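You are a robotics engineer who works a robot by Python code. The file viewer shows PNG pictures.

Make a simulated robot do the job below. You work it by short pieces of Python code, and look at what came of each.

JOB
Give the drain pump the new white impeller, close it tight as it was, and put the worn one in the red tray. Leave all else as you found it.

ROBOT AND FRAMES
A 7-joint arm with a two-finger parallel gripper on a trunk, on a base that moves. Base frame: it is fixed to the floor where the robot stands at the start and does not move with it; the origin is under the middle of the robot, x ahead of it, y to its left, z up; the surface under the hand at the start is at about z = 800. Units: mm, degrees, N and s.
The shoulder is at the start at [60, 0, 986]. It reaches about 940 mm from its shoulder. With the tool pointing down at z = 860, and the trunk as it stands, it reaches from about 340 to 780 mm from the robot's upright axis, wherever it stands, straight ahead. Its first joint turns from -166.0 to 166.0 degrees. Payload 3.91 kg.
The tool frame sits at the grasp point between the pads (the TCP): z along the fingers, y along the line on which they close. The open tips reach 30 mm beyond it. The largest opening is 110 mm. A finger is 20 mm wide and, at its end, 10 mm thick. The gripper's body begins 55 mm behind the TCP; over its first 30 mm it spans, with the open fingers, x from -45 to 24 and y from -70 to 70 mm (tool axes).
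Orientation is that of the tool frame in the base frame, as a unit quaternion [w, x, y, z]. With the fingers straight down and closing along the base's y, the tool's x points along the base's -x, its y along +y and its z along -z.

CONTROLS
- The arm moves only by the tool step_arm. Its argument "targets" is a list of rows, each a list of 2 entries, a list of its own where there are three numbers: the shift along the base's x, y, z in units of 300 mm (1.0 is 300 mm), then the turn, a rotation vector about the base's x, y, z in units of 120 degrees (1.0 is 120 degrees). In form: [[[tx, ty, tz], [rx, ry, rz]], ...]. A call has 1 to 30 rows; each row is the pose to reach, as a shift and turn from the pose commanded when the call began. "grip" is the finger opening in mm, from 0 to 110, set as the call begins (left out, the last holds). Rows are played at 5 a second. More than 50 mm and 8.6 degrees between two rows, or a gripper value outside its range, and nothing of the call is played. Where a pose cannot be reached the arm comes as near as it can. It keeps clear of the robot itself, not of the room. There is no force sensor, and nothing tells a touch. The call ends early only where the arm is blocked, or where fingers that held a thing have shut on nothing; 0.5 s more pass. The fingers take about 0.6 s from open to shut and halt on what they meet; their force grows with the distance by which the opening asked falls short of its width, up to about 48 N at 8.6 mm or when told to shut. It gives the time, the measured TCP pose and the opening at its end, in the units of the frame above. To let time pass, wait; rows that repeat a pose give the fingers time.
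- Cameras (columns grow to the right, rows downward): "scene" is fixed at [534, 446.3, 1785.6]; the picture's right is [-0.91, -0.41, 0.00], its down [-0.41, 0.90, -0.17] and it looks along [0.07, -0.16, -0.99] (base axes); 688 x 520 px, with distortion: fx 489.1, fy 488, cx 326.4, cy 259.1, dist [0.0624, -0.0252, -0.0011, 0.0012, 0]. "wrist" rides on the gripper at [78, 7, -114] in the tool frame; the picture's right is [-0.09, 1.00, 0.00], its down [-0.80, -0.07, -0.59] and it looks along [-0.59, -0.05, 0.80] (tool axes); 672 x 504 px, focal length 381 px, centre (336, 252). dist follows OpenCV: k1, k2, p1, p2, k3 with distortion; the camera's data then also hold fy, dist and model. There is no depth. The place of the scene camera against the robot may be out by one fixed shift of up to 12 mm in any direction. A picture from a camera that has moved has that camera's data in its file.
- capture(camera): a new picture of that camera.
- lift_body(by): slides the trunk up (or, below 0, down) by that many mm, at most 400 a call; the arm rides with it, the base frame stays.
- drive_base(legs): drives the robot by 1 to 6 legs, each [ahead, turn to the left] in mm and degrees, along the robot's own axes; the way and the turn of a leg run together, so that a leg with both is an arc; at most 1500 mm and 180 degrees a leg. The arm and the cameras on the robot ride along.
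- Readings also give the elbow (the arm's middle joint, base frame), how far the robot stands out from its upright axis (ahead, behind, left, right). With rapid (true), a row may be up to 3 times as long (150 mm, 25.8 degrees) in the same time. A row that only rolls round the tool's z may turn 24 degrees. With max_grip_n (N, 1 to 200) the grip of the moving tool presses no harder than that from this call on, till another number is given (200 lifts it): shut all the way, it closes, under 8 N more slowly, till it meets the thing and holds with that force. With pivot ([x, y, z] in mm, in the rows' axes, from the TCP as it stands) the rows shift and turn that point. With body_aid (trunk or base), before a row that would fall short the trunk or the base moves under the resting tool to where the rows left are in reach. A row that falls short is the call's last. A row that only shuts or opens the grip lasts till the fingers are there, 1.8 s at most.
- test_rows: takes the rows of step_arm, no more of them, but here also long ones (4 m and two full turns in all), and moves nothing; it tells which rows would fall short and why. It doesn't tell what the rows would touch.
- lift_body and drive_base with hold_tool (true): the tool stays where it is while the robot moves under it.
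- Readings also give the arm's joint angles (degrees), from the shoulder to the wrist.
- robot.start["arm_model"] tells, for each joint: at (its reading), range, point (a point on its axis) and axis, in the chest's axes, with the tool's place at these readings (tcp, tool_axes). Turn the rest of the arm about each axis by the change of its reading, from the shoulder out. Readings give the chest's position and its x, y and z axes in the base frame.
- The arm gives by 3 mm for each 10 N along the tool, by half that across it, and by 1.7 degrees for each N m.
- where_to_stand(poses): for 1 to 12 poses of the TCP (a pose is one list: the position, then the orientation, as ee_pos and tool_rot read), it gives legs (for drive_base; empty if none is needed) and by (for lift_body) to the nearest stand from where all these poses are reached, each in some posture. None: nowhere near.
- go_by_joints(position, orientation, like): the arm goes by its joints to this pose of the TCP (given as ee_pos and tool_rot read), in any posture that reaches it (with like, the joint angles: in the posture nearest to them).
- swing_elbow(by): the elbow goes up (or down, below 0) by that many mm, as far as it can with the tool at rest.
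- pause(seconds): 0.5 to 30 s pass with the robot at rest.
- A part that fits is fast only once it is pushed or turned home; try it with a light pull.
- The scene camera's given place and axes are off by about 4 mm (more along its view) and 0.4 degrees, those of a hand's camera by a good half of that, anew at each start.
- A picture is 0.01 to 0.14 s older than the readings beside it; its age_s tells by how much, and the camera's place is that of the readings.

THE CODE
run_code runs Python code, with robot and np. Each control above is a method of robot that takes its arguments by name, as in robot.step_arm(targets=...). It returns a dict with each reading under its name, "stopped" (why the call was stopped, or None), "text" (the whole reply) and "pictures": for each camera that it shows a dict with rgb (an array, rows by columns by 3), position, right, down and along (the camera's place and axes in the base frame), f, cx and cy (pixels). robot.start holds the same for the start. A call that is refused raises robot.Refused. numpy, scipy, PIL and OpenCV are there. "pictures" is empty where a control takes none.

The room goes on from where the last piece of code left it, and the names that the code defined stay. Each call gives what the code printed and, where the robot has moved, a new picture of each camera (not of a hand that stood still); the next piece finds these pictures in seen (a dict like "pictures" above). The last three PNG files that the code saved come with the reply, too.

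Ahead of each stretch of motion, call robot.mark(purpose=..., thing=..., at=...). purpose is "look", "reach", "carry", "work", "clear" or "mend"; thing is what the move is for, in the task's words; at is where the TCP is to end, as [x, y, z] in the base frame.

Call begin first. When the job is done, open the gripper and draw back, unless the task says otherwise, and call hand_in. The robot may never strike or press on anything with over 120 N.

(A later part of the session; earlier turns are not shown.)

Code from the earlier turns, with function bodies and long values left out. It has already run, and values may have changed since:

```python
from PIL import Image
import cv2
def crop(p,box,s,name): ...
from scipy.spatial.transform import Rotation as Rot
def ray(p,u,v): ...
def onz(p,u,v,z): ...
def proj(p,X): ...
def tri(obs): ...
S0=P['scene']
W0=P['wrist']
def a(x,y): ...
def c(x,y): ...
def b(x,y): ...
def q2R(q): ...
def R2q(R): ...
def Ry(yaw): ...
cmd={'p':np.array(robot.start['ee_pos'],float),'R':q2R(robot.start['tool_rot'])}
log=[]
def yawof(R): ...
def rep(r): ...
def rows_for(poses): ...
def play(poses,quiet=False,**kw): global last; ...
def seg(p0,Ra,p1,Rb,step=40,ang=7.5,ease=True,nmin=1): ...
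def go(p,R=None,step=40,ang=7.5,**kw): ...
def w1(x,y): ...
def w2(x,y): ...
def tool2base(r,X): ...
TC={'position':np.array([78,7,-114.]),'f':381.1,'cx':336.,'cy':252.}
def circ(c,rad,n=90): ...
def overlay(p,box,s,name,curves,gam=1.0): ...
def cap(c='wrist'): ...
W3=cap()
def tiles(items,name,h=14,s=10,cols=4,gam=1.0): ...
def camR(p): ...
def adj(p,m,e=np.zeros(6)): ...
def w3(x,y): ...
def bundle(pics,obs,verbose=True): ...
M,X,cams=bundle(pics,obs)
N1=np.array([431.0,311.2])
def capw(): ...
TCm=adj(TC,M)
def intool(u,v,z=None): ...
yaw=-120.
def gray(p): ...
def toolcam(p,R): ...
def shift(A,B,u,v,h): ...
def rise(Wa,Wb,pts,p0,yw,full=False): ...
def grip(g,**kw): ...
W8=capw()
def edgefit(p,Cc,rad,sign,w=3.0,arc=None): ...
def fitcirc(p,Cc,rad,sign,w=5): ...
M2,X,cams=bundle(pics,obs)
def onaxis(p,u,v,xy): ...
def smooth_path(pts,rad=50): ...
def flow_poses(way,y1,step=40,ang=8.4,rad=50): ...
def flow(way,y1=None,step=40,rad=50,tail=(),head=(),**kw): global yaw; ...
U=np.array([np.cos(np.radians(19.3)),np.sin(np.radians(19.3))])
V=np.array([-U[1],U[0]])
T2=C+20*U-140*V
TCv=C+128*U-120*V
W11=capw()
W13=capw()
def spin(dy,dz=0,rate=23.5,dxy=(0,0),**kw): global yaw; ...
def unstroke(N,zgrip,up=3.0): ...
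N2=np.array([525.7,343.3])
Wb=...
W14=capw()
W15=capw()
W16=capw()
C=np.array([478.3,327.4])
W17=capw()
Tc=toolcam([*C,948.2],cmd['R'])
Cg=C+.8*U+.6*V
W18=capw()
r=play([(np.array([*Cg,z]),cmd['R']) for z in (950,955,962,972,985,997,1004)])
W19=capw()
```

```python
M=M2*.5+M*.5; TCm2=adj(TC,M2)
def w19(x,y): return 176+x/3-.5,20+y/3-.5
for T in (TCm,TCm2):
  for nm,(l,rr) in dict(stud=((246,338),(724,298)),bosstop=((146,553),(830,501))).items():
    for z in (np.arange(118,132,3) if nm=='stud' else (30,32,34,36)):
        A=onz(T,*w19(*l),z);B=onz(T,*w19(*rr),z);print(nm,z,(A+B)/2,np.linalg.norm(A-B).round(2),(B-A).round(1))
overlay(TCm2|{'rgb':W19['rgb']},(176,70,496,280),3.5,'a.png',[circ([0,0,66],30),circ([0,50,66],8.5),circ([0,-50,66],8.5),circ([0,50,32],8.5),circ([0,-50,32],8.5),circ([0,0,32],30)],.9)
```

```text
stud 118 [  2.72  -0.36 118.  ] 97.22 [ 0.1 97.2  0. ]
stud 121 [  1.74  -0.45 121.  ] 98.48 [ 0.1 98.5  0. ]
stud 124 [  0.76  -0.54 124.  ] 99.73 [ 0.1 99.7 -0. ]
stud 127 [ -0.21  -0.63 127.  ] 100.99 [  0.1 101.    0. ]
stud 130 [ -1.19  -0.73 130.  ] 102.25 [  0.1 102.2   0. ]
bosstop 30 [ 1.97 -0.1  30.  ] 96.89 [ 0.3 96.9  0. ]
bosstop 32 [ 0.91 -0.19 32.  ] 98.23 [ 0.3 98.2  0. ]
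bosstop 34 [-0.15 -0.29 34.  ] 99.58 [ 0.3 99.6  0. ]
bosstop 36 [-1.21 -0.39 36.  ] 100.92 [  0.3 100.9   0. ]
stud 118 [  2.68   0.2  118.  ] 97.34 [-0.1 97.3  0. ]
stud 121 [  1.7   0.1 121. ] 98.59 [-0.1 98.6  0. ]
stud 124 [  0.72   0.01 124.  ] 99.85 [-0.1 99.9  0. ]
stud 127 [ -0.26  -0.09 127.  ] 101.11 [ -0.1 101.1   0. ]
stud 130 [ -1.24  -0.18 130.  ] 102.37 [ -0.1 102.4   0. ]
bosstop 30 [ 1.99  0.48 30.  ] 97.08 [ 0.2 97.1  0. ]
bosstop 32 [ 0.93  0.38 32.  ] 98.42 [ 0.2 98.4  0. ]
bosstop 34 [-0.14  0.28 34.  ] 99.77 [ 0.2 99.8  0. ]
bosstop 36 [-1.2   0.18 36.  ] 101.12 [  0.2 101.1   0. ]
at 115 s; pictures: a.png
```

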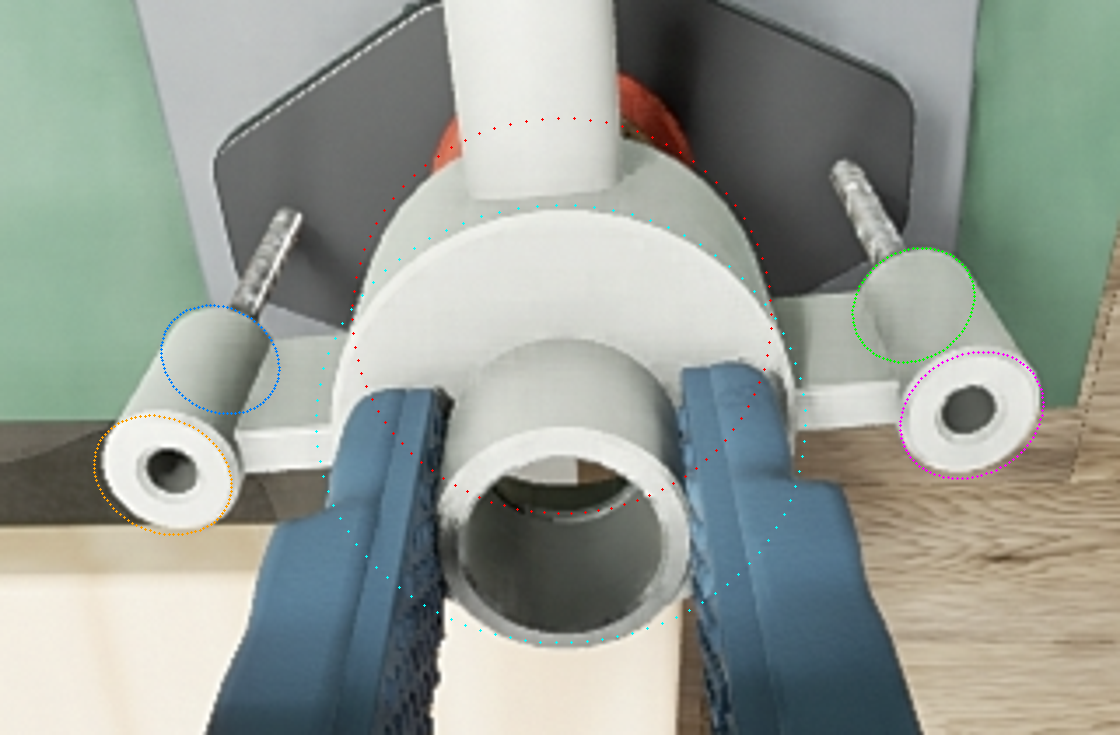

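```python
TCm=adj(TC,M)
TCv=C+128*U-110*V
robot.mark(purpose='carry',thing='cover to the table beside the pump',at=[*TCv,865.5])
r=flow([[*Cg,1022],[*TCv,1015],[*TCv,884]],rad=45,tail=[[*TCv,874],[*TCv,868.5],[*TCv,865.5]])
W20=capw();print(r['elbow'])
overlay(W20,(176,20,496,280),3,'a.png',[],.9)
```

```text
t 118.3 pos [635.4, 264.9, 865.2] ypr [109.28   0.04  -0.25] open 28.0 stop None J [-2.0, 56.0, 43.7, 70.6, -38.3, 67.9, -62.5] | cmd [635.46 265.89 865.5 ]
[390.6, 37.7, 1174.6]
at 118 s; pictures: scene, wrist, a.png
```

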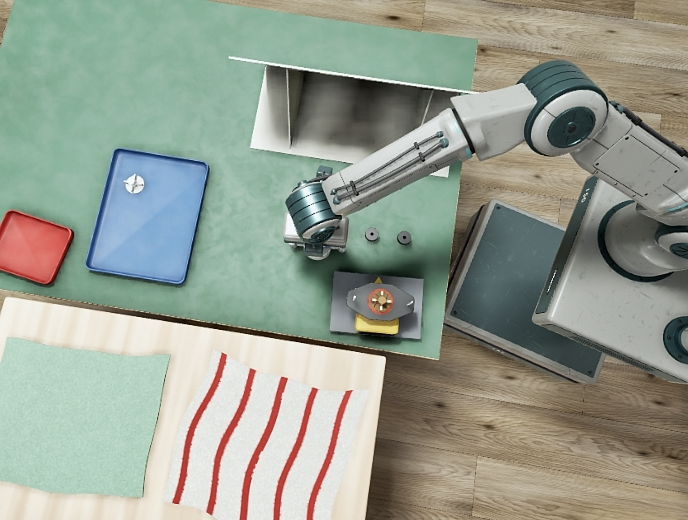

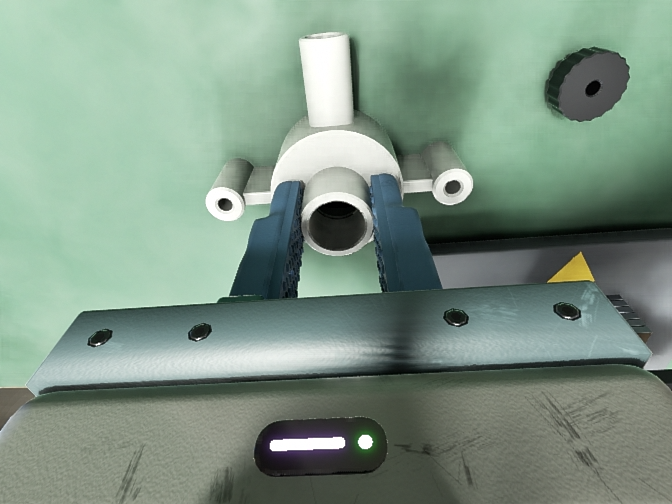

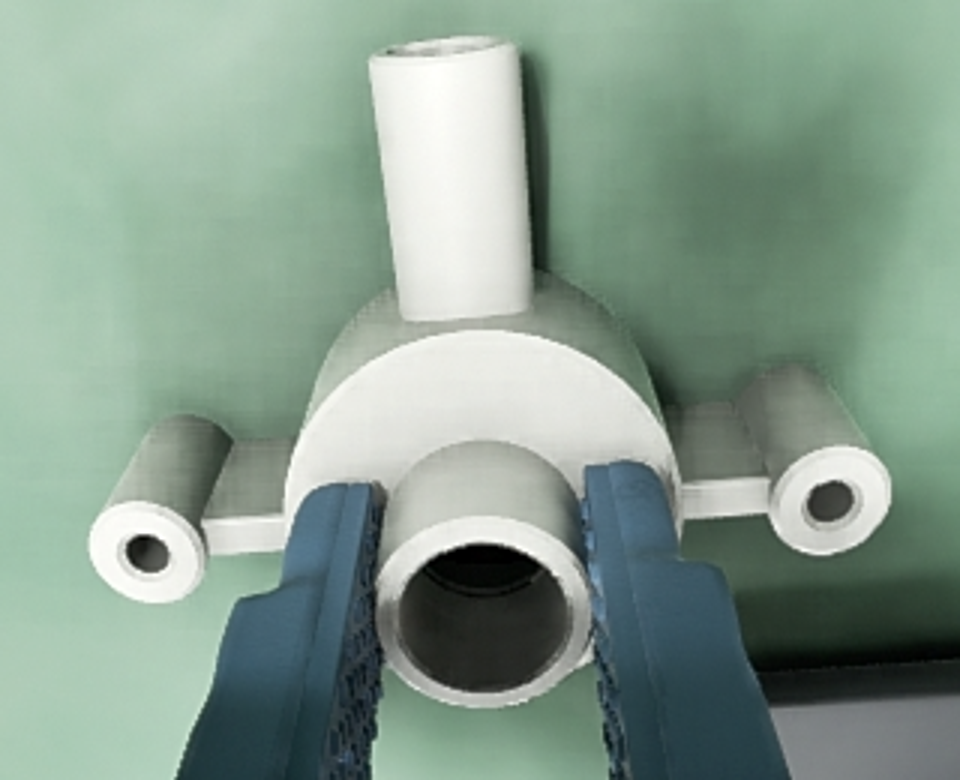

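```python
robot.mark(purpose='clear',thing='cover',at=[*TCv,900])
r=grip(56);W21=capw()
print([shift(gray(W20),gray(W21),u,v,14) for u,v in[(224,204),(452,187),(322,40)]])
def avgcap(c,n=8):
    ps=[cap(c) for _ in range(n)];p=dict(ps[-1]);p['rgb']=np.mean([q['rgb'] for q in ps],0);return p
S2=cap('scene')
crop(S2,(340,265,420,340),11,'a.png')
crop(S2,(112,162,156,206),18,'b.png')
```

```text
t 118.9 pos [635.2, 266.2, 866.3] ypr [109.28   0.04  -0.25] open 55.7 stop None J [-2.0, 55.9, 43.7, 70.5, -38.3, 68.0, -62.6] | cmd [635.46 265.89 865.5 ]
[(array([ 0.03, -1.74], dtype=float32), 0.8400846622848798), (array([-0.12, -1.32], dtype=float32), 0.9373266637530363), (array([ 0.24, -1.04], dtype=float32), 0.9939203403107579)]
at 119 s; pictures: scene, wrist, a.png, b.png
```

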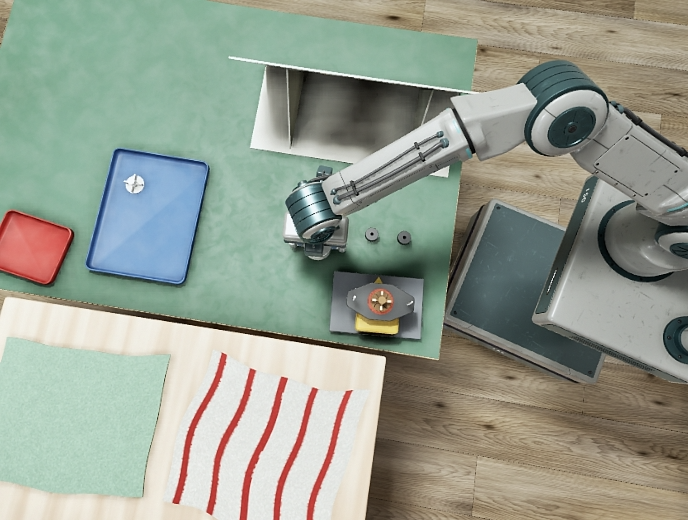

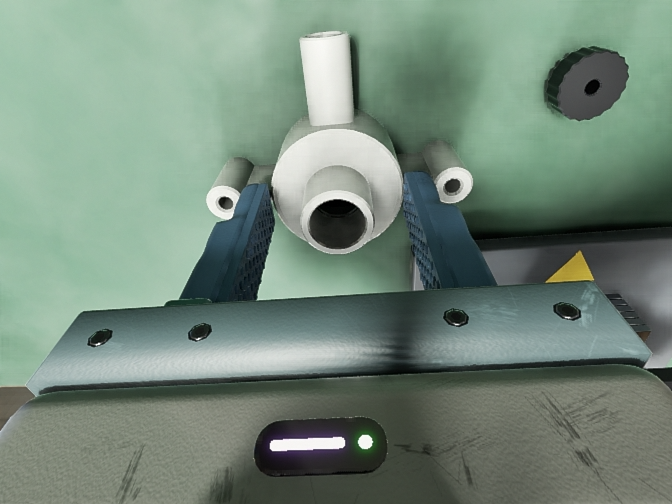

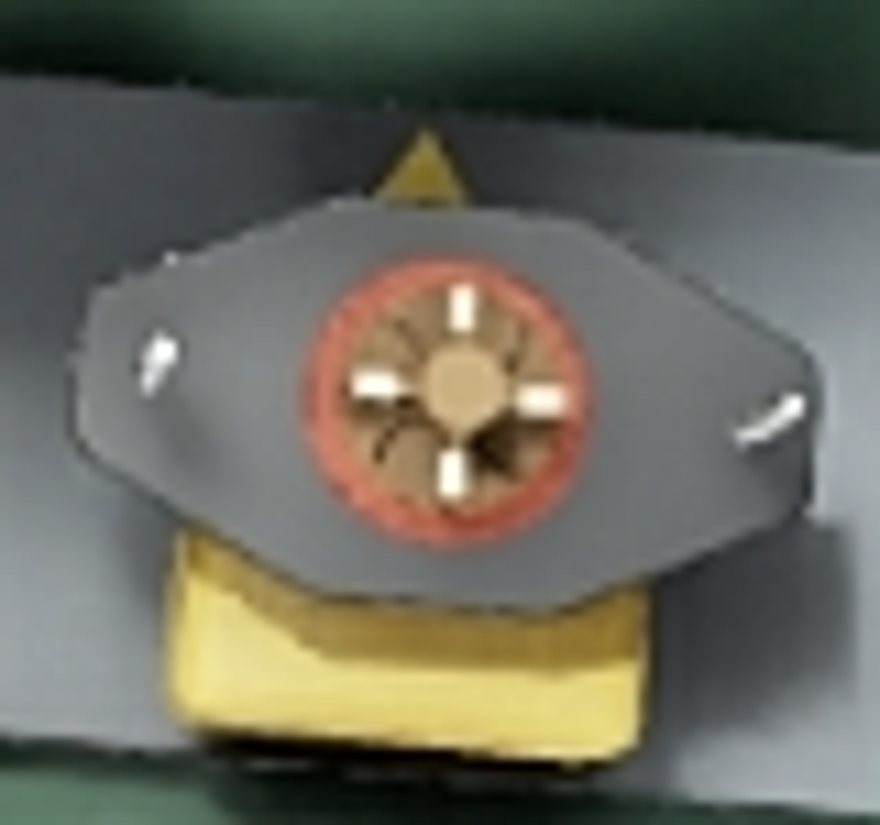

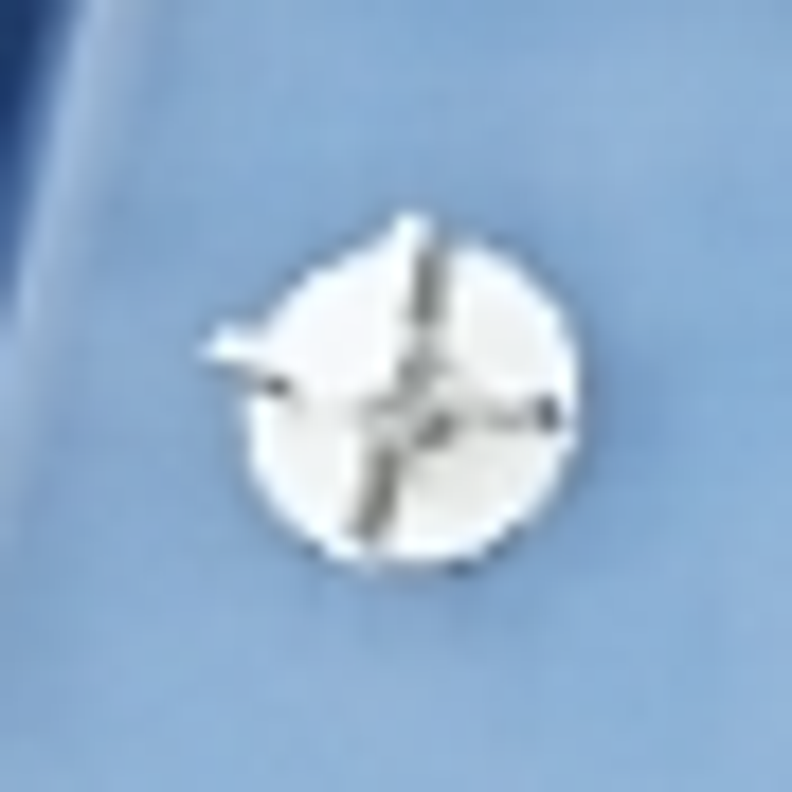

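```python
robot.mark(purpose='reach',thing='worn impeller',at=[*Cg,920])
r=flow([[*TCv,995],[*Cg,995],[*Cg,966]],rad=50)
W22=capw()
overlay(W22,(196,70,476,230),4,'a.png',[],.8)
overlay(W22,(281,90,391,200),9,'b.png',[],.8)
```

```text
t 121.4 pos [478.5, 329.6, 966.2] ypr [109.28   0.04  -0.25] open 55.7 stop None J [-2.8, 36.7, 52.5, 91.4, -30.9, 67.7, -47.4] | cmd [478.86 328.23 966.  ]
at 121 s; pictures: scene, wrist, a.png, b.png
```

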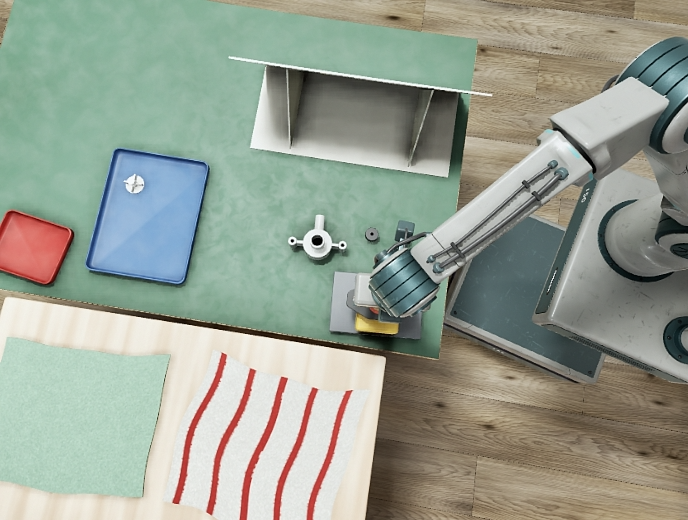

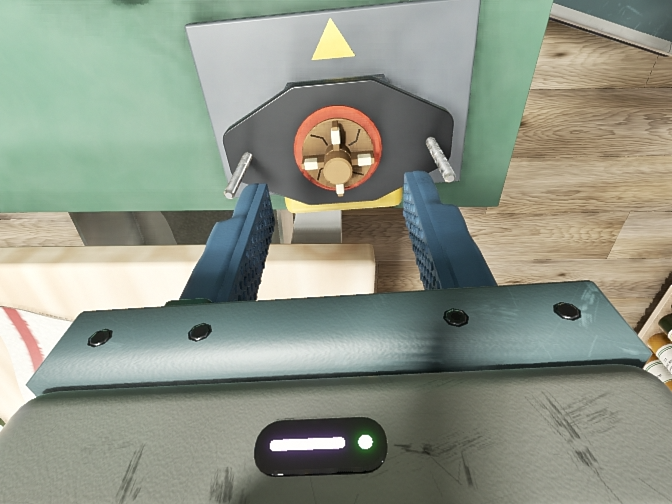

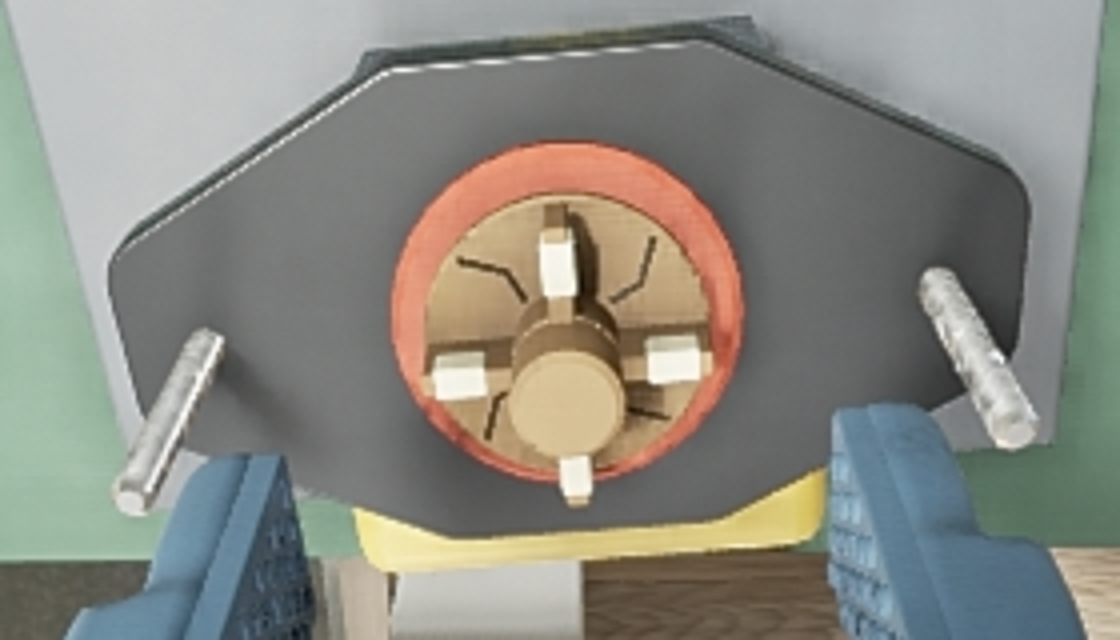

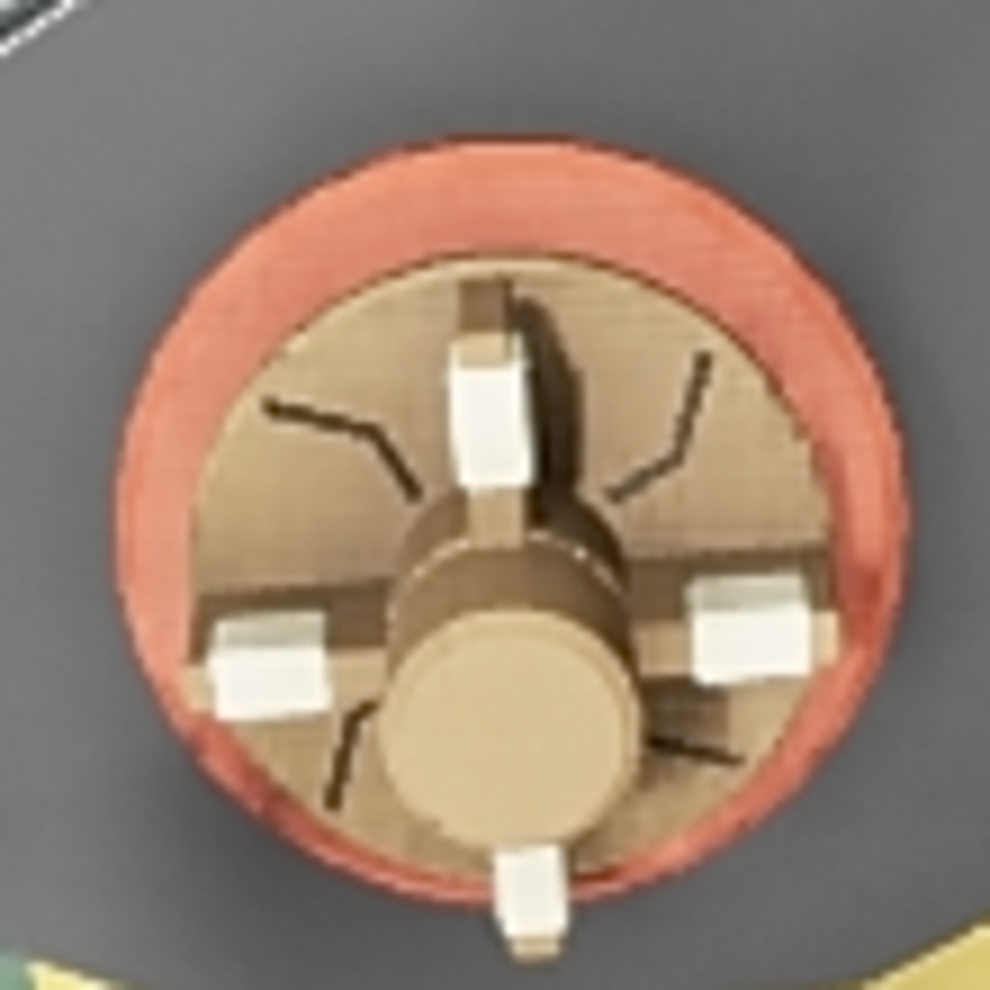

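```python
def wa(x,y): return 196+x/4-.5,70+y/4-.5
def wb(x,y): return 281+x/9-.5,90+y/9-.5
T22=TCm|{'rgb':W22['rgb']}
for nm,l,rr,zs in [('base',(207,341),(937,284),(85,87,89)),('top',(133,499),(1015,430),(37,39,41))]:
    for z in zs:
        A=onz(T22,*wa(*l),z);B=onz(T22,*wa(*rr),z);print(nm,z,(A+B)/2,np.linalg.norm(A-B).round(2),(B-A).round(1))
def onx(T,u,v,x=0.):
    o,d=ray(T,u,v);return o+d*(x-o[0])/d[0]
print('hub top',onx(T22,*wb(510,730)),onx(T22,*wb(381,735)),onx(T22,*wb(641,722)))
print('vane L end top',onx(T22,*wb(186,688)),'vane R end top',onx(T22,*wb(837,636)),'crust',onx(T22,*wb(270,687)),onx(T22,*wb(750,647)))
print('vane L base',onx(T22,*wb(197,598),1.5),'R base',onx(T22,*wb(826,543),1.5))
print('near vane',onx(T22,*wb(485,332),18.3),onx(T22,*wb(485,281),18.3),'far vane',onx(T22,*wb(537,958),-18.3))
for z in (76,78,80): print(fitcirc(T22,[0,0,z],18.7,0,3))
for z in (83,85,87): print(fitcirc(T22,[0,0,z],24,0,3))
```

```text
base 85 [ 1.5   0.53 85.  ] 98.96 [-0.2 99.  -0. ]
base 87 [ 0.73  0.46 87.  ] 99.95 [ -0.2 100.    0. ]
base 89 [-0.05  0.4  89.  ] 100.95 [ -0.2 100.9   0. ]
top 37 [ 2.89  0.65 37.  ] 96.73 [ 0.3 96.7  0. ]
top 39 [ 1.89  0.57 39.  ] 98.01 [ 0.3 98.   0. ]
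top 41 [ 0.89  0.48 41.  ] 99.29 [ 0.3 99.3  0. ]
hub top [ 0.    0.35 59.06] [ 0.  -6.7 59.7] [ 0.    7.46 58.79]
vane L end top [  0.   -18.08  68.03] vane R end top [ 0.   18.74 68.18] crust [  0.   -13.24  67.26] [ 0.   13.83 67.6 ]
vane L base [  1.5  -17.95  77.37] R base [ 1.5  18.89 78.11]
near vane [18.3   0.51 69.19] [18.3   0.45 77.79] far vane [-18.3    0.43  67.21]
(array([ 1.25,  0.4 , 76.  ]), np.float64(18.71183726401871), array([337.12, 154.65]), 65)
(array([ 0.44,  0.33, 78.  ]), np.float64(18.91083243793602), array([337.12, 154.66]), 64)
(array([-0.38,  0.27, 80.  ]), np.float64(19.11223266586963), array([337.14, 154.67]), 65)
(array([ 0.73,  0.39, 83.  ]), np.float64(23.515805508742524), array([337.21, 150.51]), 69)
(array([-0.06,  0.32, 85.  ]), np.float64(23.754859527991997), array([337.21, 150.51]), 69)
(array([-0.85,  0.25, 87.  ]), np.float64(23.992511755931478), array([337.21, 150.52]), 69)
at 121 s; pictures: none, as the robot has not moved
```

```python
Ci=Cg+cmd['R'].apply([0.2,.3,0])[:2];print(Ci)
r=play([(np.array([*Ci,z]),cmd['R']) for z in (957,941,928,921,919)],grip=48)
W23=capw()
r=grip(0);W24=capw()
robot.mark(purpose='work',thing='pull the worn impeller off the shaft',at=[*Ci,966])
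r=play([(np.array([*Ci,z]),cmd['R']) for z in (921,923.5,926,928.5,931)])
W25=capw()
overlay(W24,(236,100,436,280),4,'a.png',[],.8)
overlay(W25,(236,100,436,280),4,'b.png',[],.8)
```

```text
[478.64 327.94]
t 122.8 pos [477.9, 325.6, 920.2] ypr [109.28   0.2   -0.28] open 47.8 stop None J [-4.0, 39.5, 49.8, 94.9, -33.6, 61.9, -45.5] | cmd [478.64 327.94 919.  ]
t 123.4 pos [478.2, 326.0, 920.1] ypr [109.28   0.2   -0.28] open 36.4 stop None J [-4.1, 39.6, 49.8, 94.8, -33.6, 62.0, -45.5] | cmd [478.64 327.94 919.  ]
t 124.8 pos [478.8, 326.4, 932.3] ypr [109.28   0.04  -0.25] open 36.4 stop None J [-3.6, 38.6, 50.4, 94.3, -32.7, 63.1, -46.0] | cmd [478.64 327.94 931.  ]
at 125 s; pictures: scene, wrist, a.png, b.png
```

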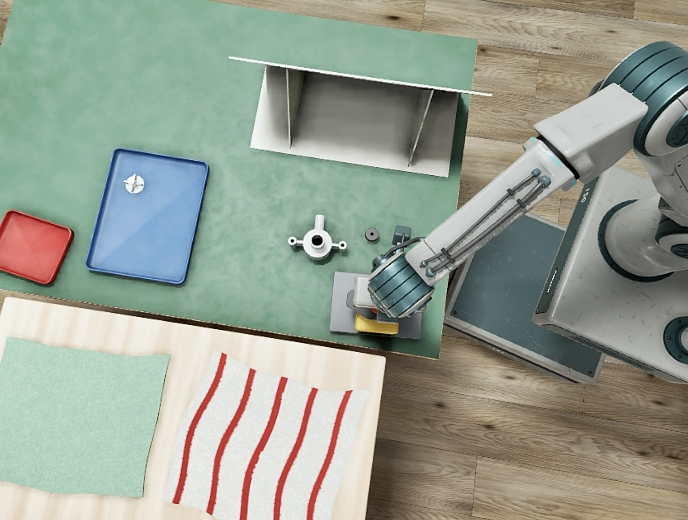

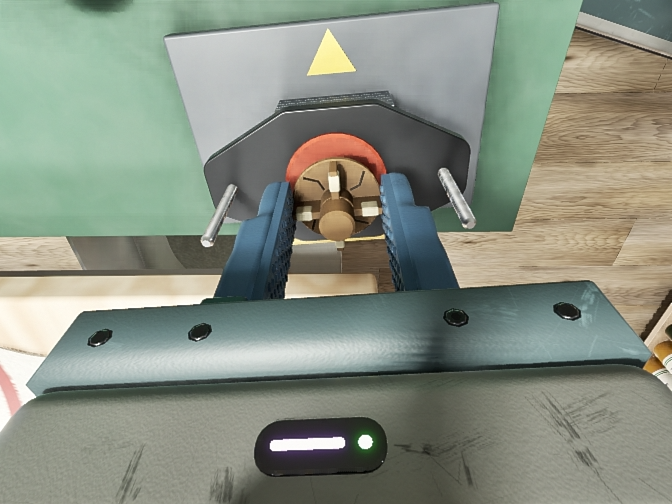

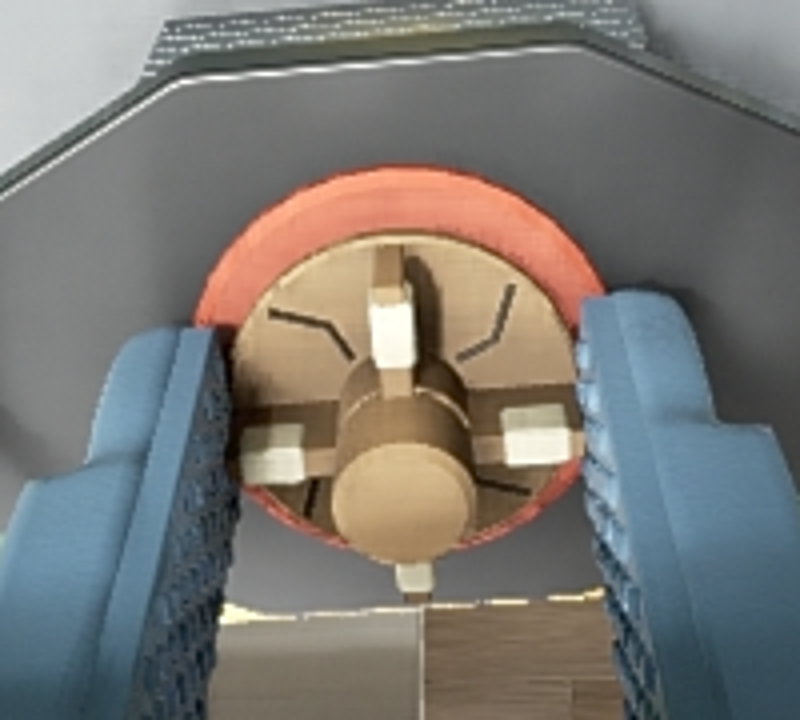

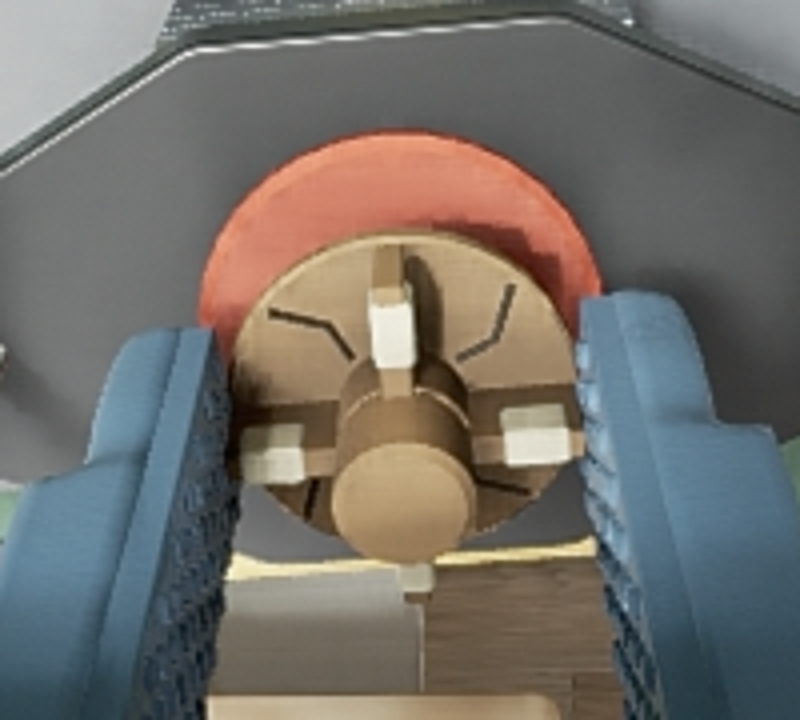

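```python
r=play([(np.array([*Ci,z]),cmd['R']) for z in (937,949,970,990,1000)])
W26=capw()
overlay(W26,(266,80,406,220),7,'a.png',[],.8)
```

```text
t 126.1 pos [479.2, 327.4, 1001.3] ypr [109.28   0.04  -0.25] open 36.4 stop None J [-2.6, 34.3, 52.8, 88.6, -28.4, 71.5, -49.4] | cmd [ 478.64  327.94 1000.  ]
at 126 s; pictures: scene, wrist, a.png
```

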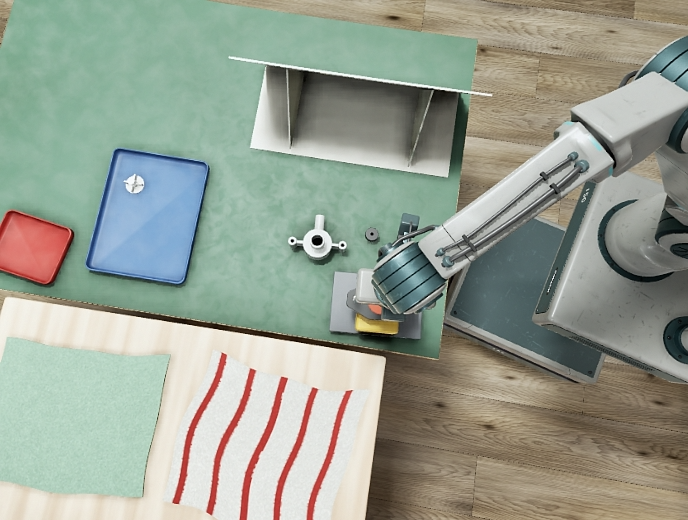

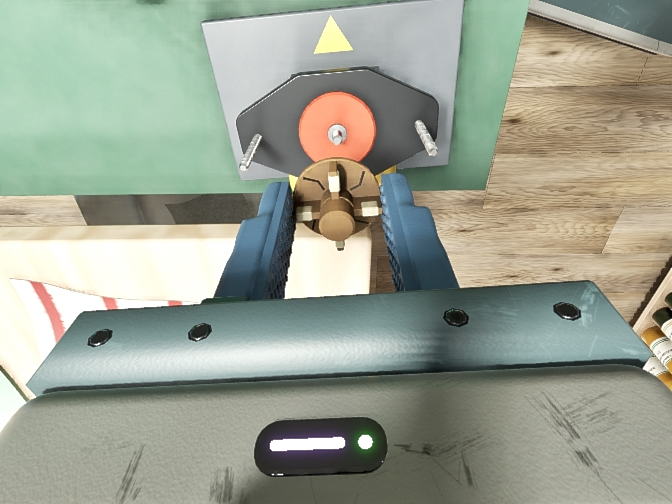

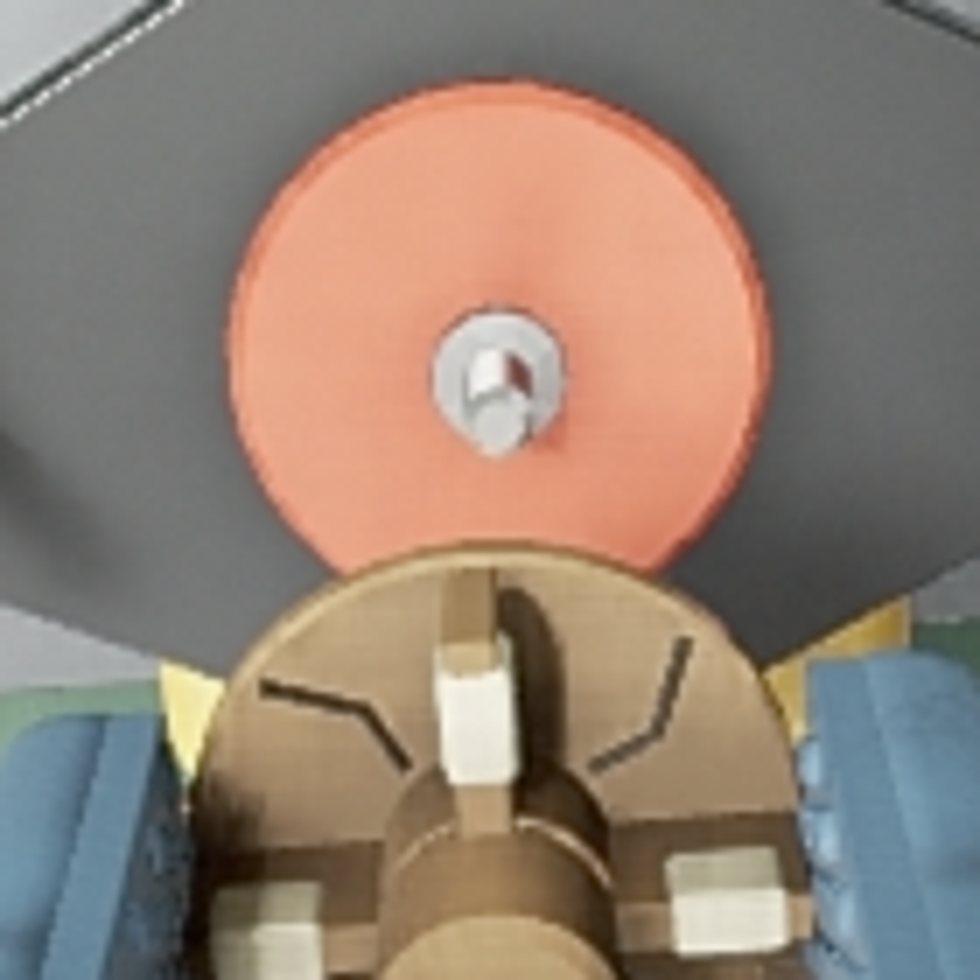

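```python
overlay(W26,(320,117,354,151),20,'c.png',[],1.6)
def floormap(ps,name,z=0,x0=-900,x1=2100,y0=-1900,y1=900,res=3):
    xs=np.arange(x1,x0,-res);ys=np.arange(y1,y0,-res)
    YY,XX=np.meshgrid(ys,xs);Pn=np.stack([XX,YY,XX*0+z],-1).astype(float)
    out=np.zeros(XX.shape+(3,),np.uint8)
    for p in ps:
        D=Pn-p['position'];zc=D@p['along'];u=D@p['right']/zc*p['f']+p['cx'];v=D@p['down']/zc*p['f']+p['cy']
        H,Wd=p['rgb'].shape[:2]
        ok=(zc>0)&(u>0)&(u<Wd-1)&(v>0)&(v<H-1)
        if Wd==672: ok&=(v<300-u*.03)|(u<25)|(u>655)|((v<380)&(u<90-(v-300)*.8))
        im=cv2.remap(np.asarray(p['rgb']).astype(np.uint8),u.astype(np.float32),v.astype(np.float32),cv2.INTER_LINEAR)
        out[ok]=im[ok]
    f=lambda x,y:(int((y1-y)/res),int((x1-x)/res))
    for x in range(-500,x1,500): cv2.line(out,f(x,y0),f(x,y1),(90,90,255),1);cv2.putText(out,f'x{x}',f(x,y1),0,.4,(255,255,0))
    for y in range(-1500,y1,500): cv2.line(out,f(x0,y),f(x1,y),(90,90,255),1);cv2.putText(out,f'y{y}',f(x1-40,y),0,.4,(255,255,0))
    cv2.polylines(out,[np.array([f(*q) for q in[(325,374),(511,-294),(1480,-25),(1295,643)]])],True,(255,0,0),1)
    Image.fromarray(out).save(name)
floormap([W22,W13,W11,W8,W3,W0],'a.png')
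floormap([S0],'b.png')
imp=[1030,308];red=[1150,500]
print(robot.where_to_stand(poses=[[*imp,845,*R2q(Ry(105))],[*red,845,*R2q(Ry(105))]]))
```

```text
{'stopped': None, 'text': 'legs: None\nby: None', 'legs': None, 'by': None, 'pictures': {}}
at 126 s; pictures: scene, wrist, c.png, a.png, b.png
```

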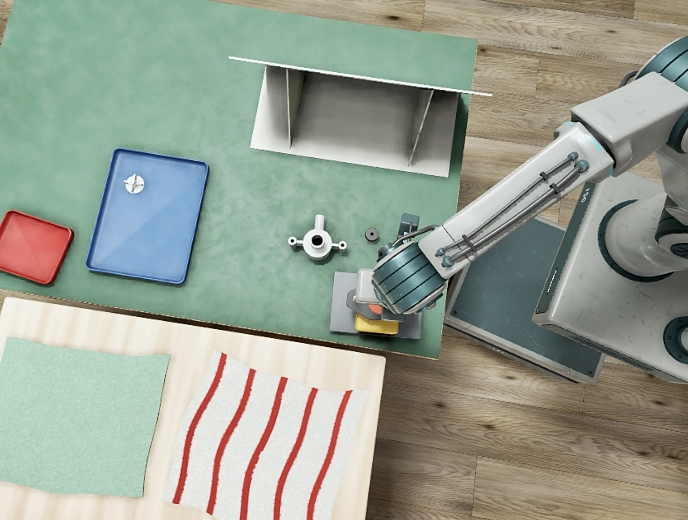

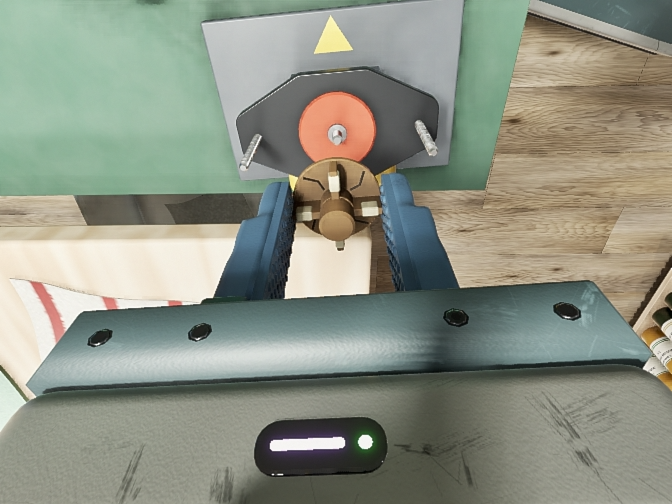

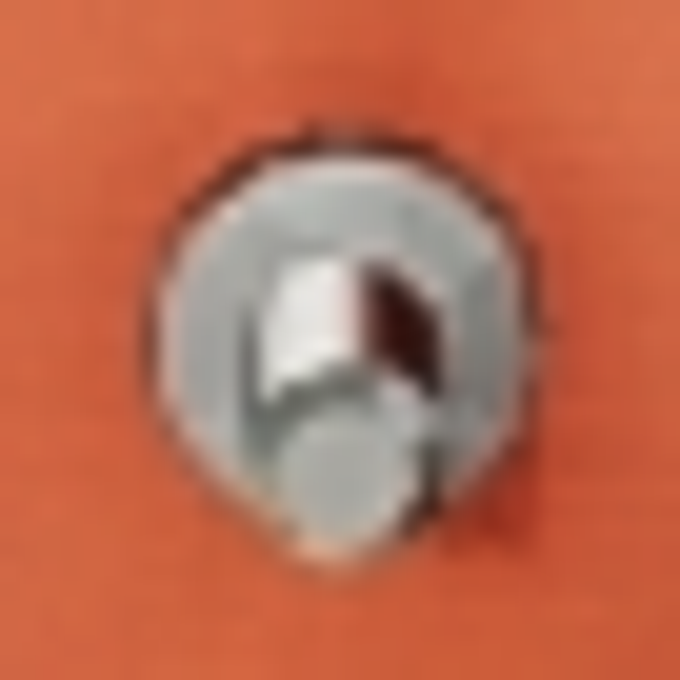

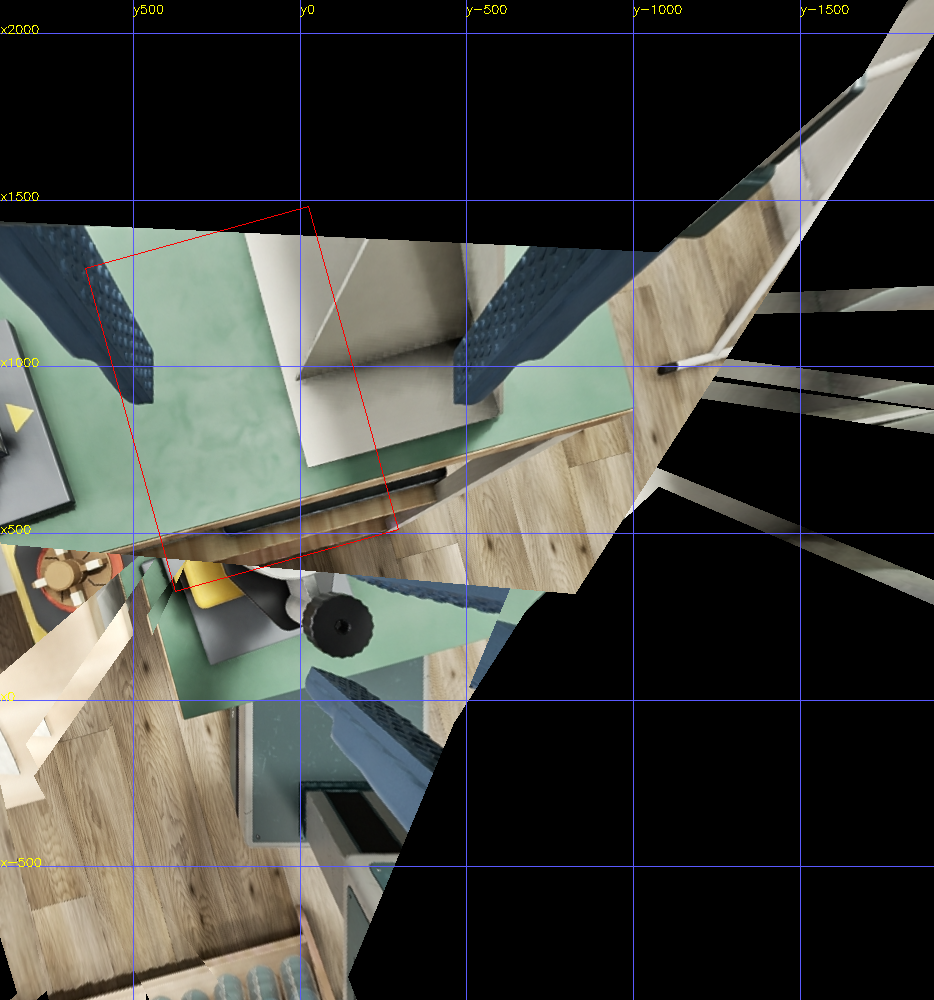

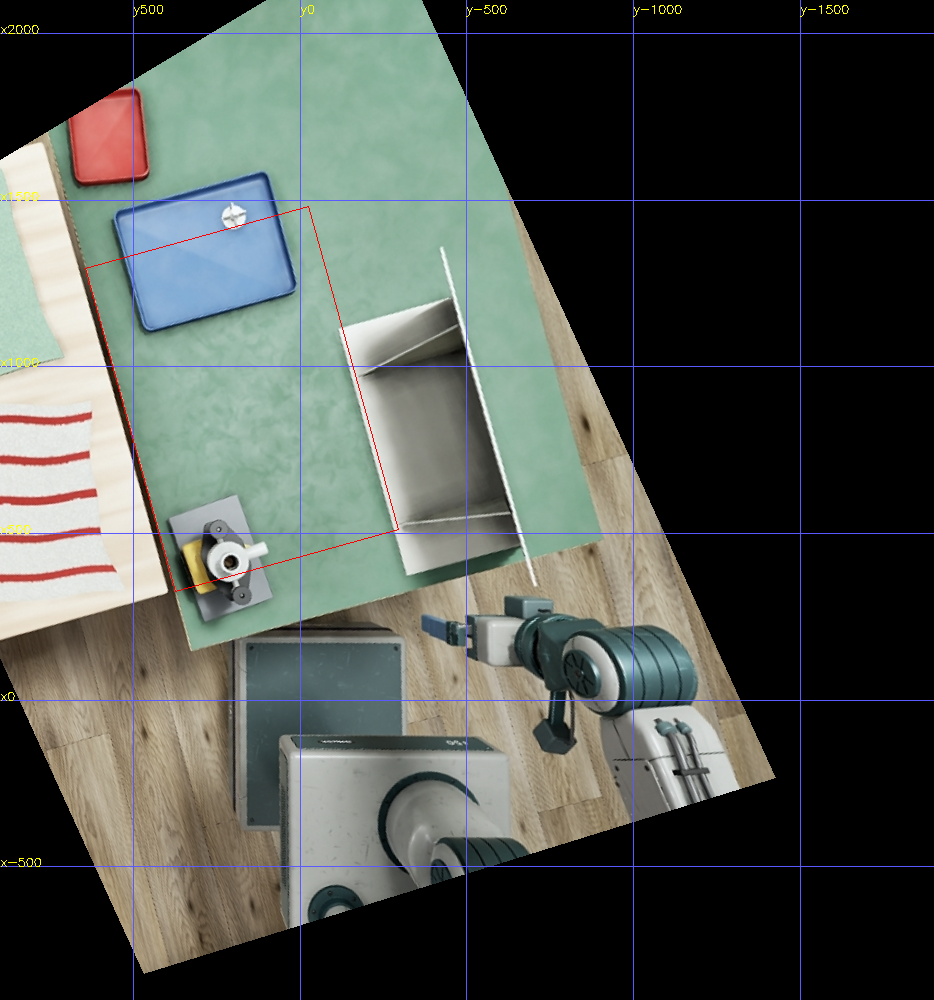

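```python
def chestT(r):
    A=np.array(r['chest axes']);return np.array(r['chest position']),np.degrees(np.arctan2(A[0][1],A[0][0]))
def drive(legs,**kw):
    global last,yaw
    r0=robot.capture(camera='wrist') if 'chest axes' not in last else last
    p0,h0=chestT(r0)
    r=robot.drive_base(legs=legs,**kw);last=r;log.append(r)
    p1,h1=chestT(r);dh=(h1-h0+180)%360-180;Z=Rot.from_euler('z',dh,degrees=True)
    cmd['p']=p1+Z.apply(cmd['p']-p0);cmd['R']=Z*cmd['R'];yaw+=dh
    rep(r);print(r['robot x, y, heading'],p1,h1,'yaw',yaw,'stands',r['stands out']);return r
TA=np.radians(15.6);TU=np.array([np.cos(TA),np.sin(TA)]);TV=np.array([-TU[1],TU[0]])
def tuv(p): return np.array([np.array(p[:2])@TU,np.array(p[:2])@TV])
robot.mark(purpose='carry',thing='worn impeller to the red tray',at=[1148,500,838])
r=flow([[450,250,1150],[410,60,1160]],0.,rad=80)
if not r['stopped']:
    r=drive([[0,-74.6],[417,0],[647,90]]);print(tuv(r['robot x, y, heading']))
```

```text
t 129.5 pos [410.7, 59.2, 1161.3] ypr [-0.   -0.11 -0.11] open 36.4 stop None J [25.2, -6.3, 31.4, 101.6, 3.1, 83.7, 5.7] | cmd [ 410.   60. 1160.]
t 139.7 pos [988.8, -528.0, 1162.5] ypr [16.1  -0.15 -0.21] open 36.4 stop None J [25.0, -6.3, 31.4, 101.7, 3.1, 83.6, 5.6] | cmd [ 990.46 -525.76 1160.4 ]
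[608.1, -694.6, 15.6] [ 611.3 -695.8  985.7] 15.86669403765457 yaw 15.866694037654582 stands [455.0, 255.0, 258.0, 258.0]
[ 398.91 -832.54]
at 140 s; pictures: scene, wrist
```

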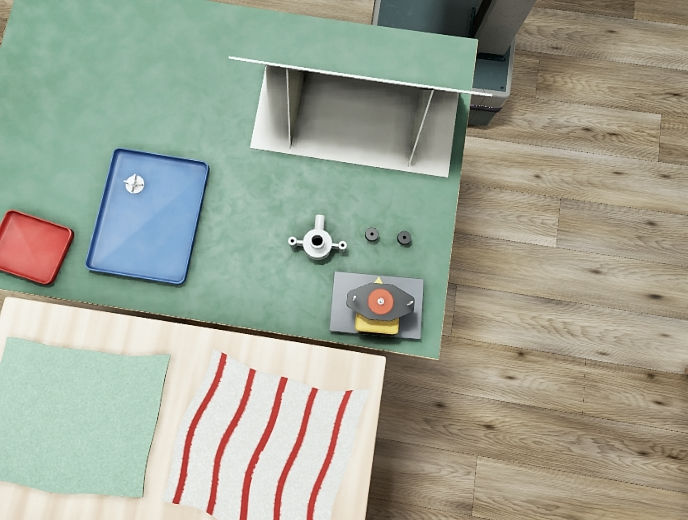

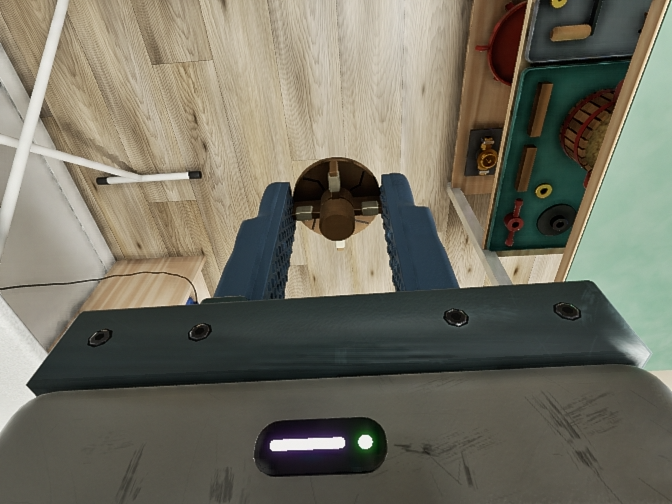

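```python
W27=adj(seen['wrist'],M);S3=seen['scene']
for nm,q,z in [('rack foot',(202,175),0),('wood',(206,256),0),('wood2',(200,300),0),('leg',(448,186),0),('edge',(672,5),800),('edge',(567,280),800),('floor ahead',(340,290),0),('shelf',(472,5),100),('shelf',(452,180),100),('shelf2',(486,250),450),('shelf2',(530,3),450),('end',(660,372),800)]:
    print(nm,tuv(onz(W27,*q,z)))
SC=cams['S0']
print('table',[tuv(onz(SC,*q,800)) for q in [(477,39),(438.3,359),(0,290),(215,1)]])
print('imp',onz(SC,112+412/18-.5,162+400/18-.5,806),tuv(onz(SC,112+412/18-.5,162+400/18-.5,806)))
print('red',[tuv(onz(SC,*b(*q),818)) for q in [(40,355),(335,447),(222,700),(0,630),(0,430)]])
crop(S3,(360,280,402,322),20,'a.png');crop(S3,(0,195,100,295),9,'b.png')
# base front
print([onz(SC,*q,z) for z in (200,250,300) for q in [(493,200),(446,322),(598,383)]])
print(tri([(SC,597,381),(cams['W3'],113,197)]),tri([(SC,446,322),(cams['W3'],215,136)]))
```

```text
rack foot [ 1294.48 -1309.72]
wood [ 1658.87 -1399.  ]
wood2 [ 1907.57 -1498.36]
leg [1404.47 -415.55]
edge [ 789.67 -424.43]
edge [1168.51 -426.62]
floor ahead [1891.   -849.11]
shelf [ 834.22 -431.72]
shelf [1330.3  -431.97]
shelf2 [1365.95 -420.22]
shelf2 [ 808.91 -427.78]
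end [1430.59 -172.88]
table [array([ 409.85, -420.53]), array([414.25, 273.41]), array([1289.96,  267.99]), array([ 990.79, -427.24])]
imp [1032.88  302.1   806.  ] [1076.07   13.21]
red [array([1304.77,  106.01]), array([1168.08,  127.39]), array([1188.69,  245.09]), array([1289.5 ,  229.15]), array([1312.95,  142.06])]
[array([ 229.08, -223.16,  200.  ]), array([219.92, 216.03, 200.  ]), array([-269.49,  198.23,  200.  ]), array([ 238.65, -202.13,  250.  ]), array([229.78, 223.17, 250.  ]), array([-244.15,  205.93,  250.  ]), array([ 248.22, -181.11,  300.  ]), array([239.64, 230.31, 300.  ]), array([-218.82,  213.63,  300.  ])]
(array([-252.47,  200.02,  225.21]), [2.3, 2.3]) (array([334.15, 313.98, 789.25]), [13.9, 13.9])
at 140 s; pictures: a.png, b.png
```

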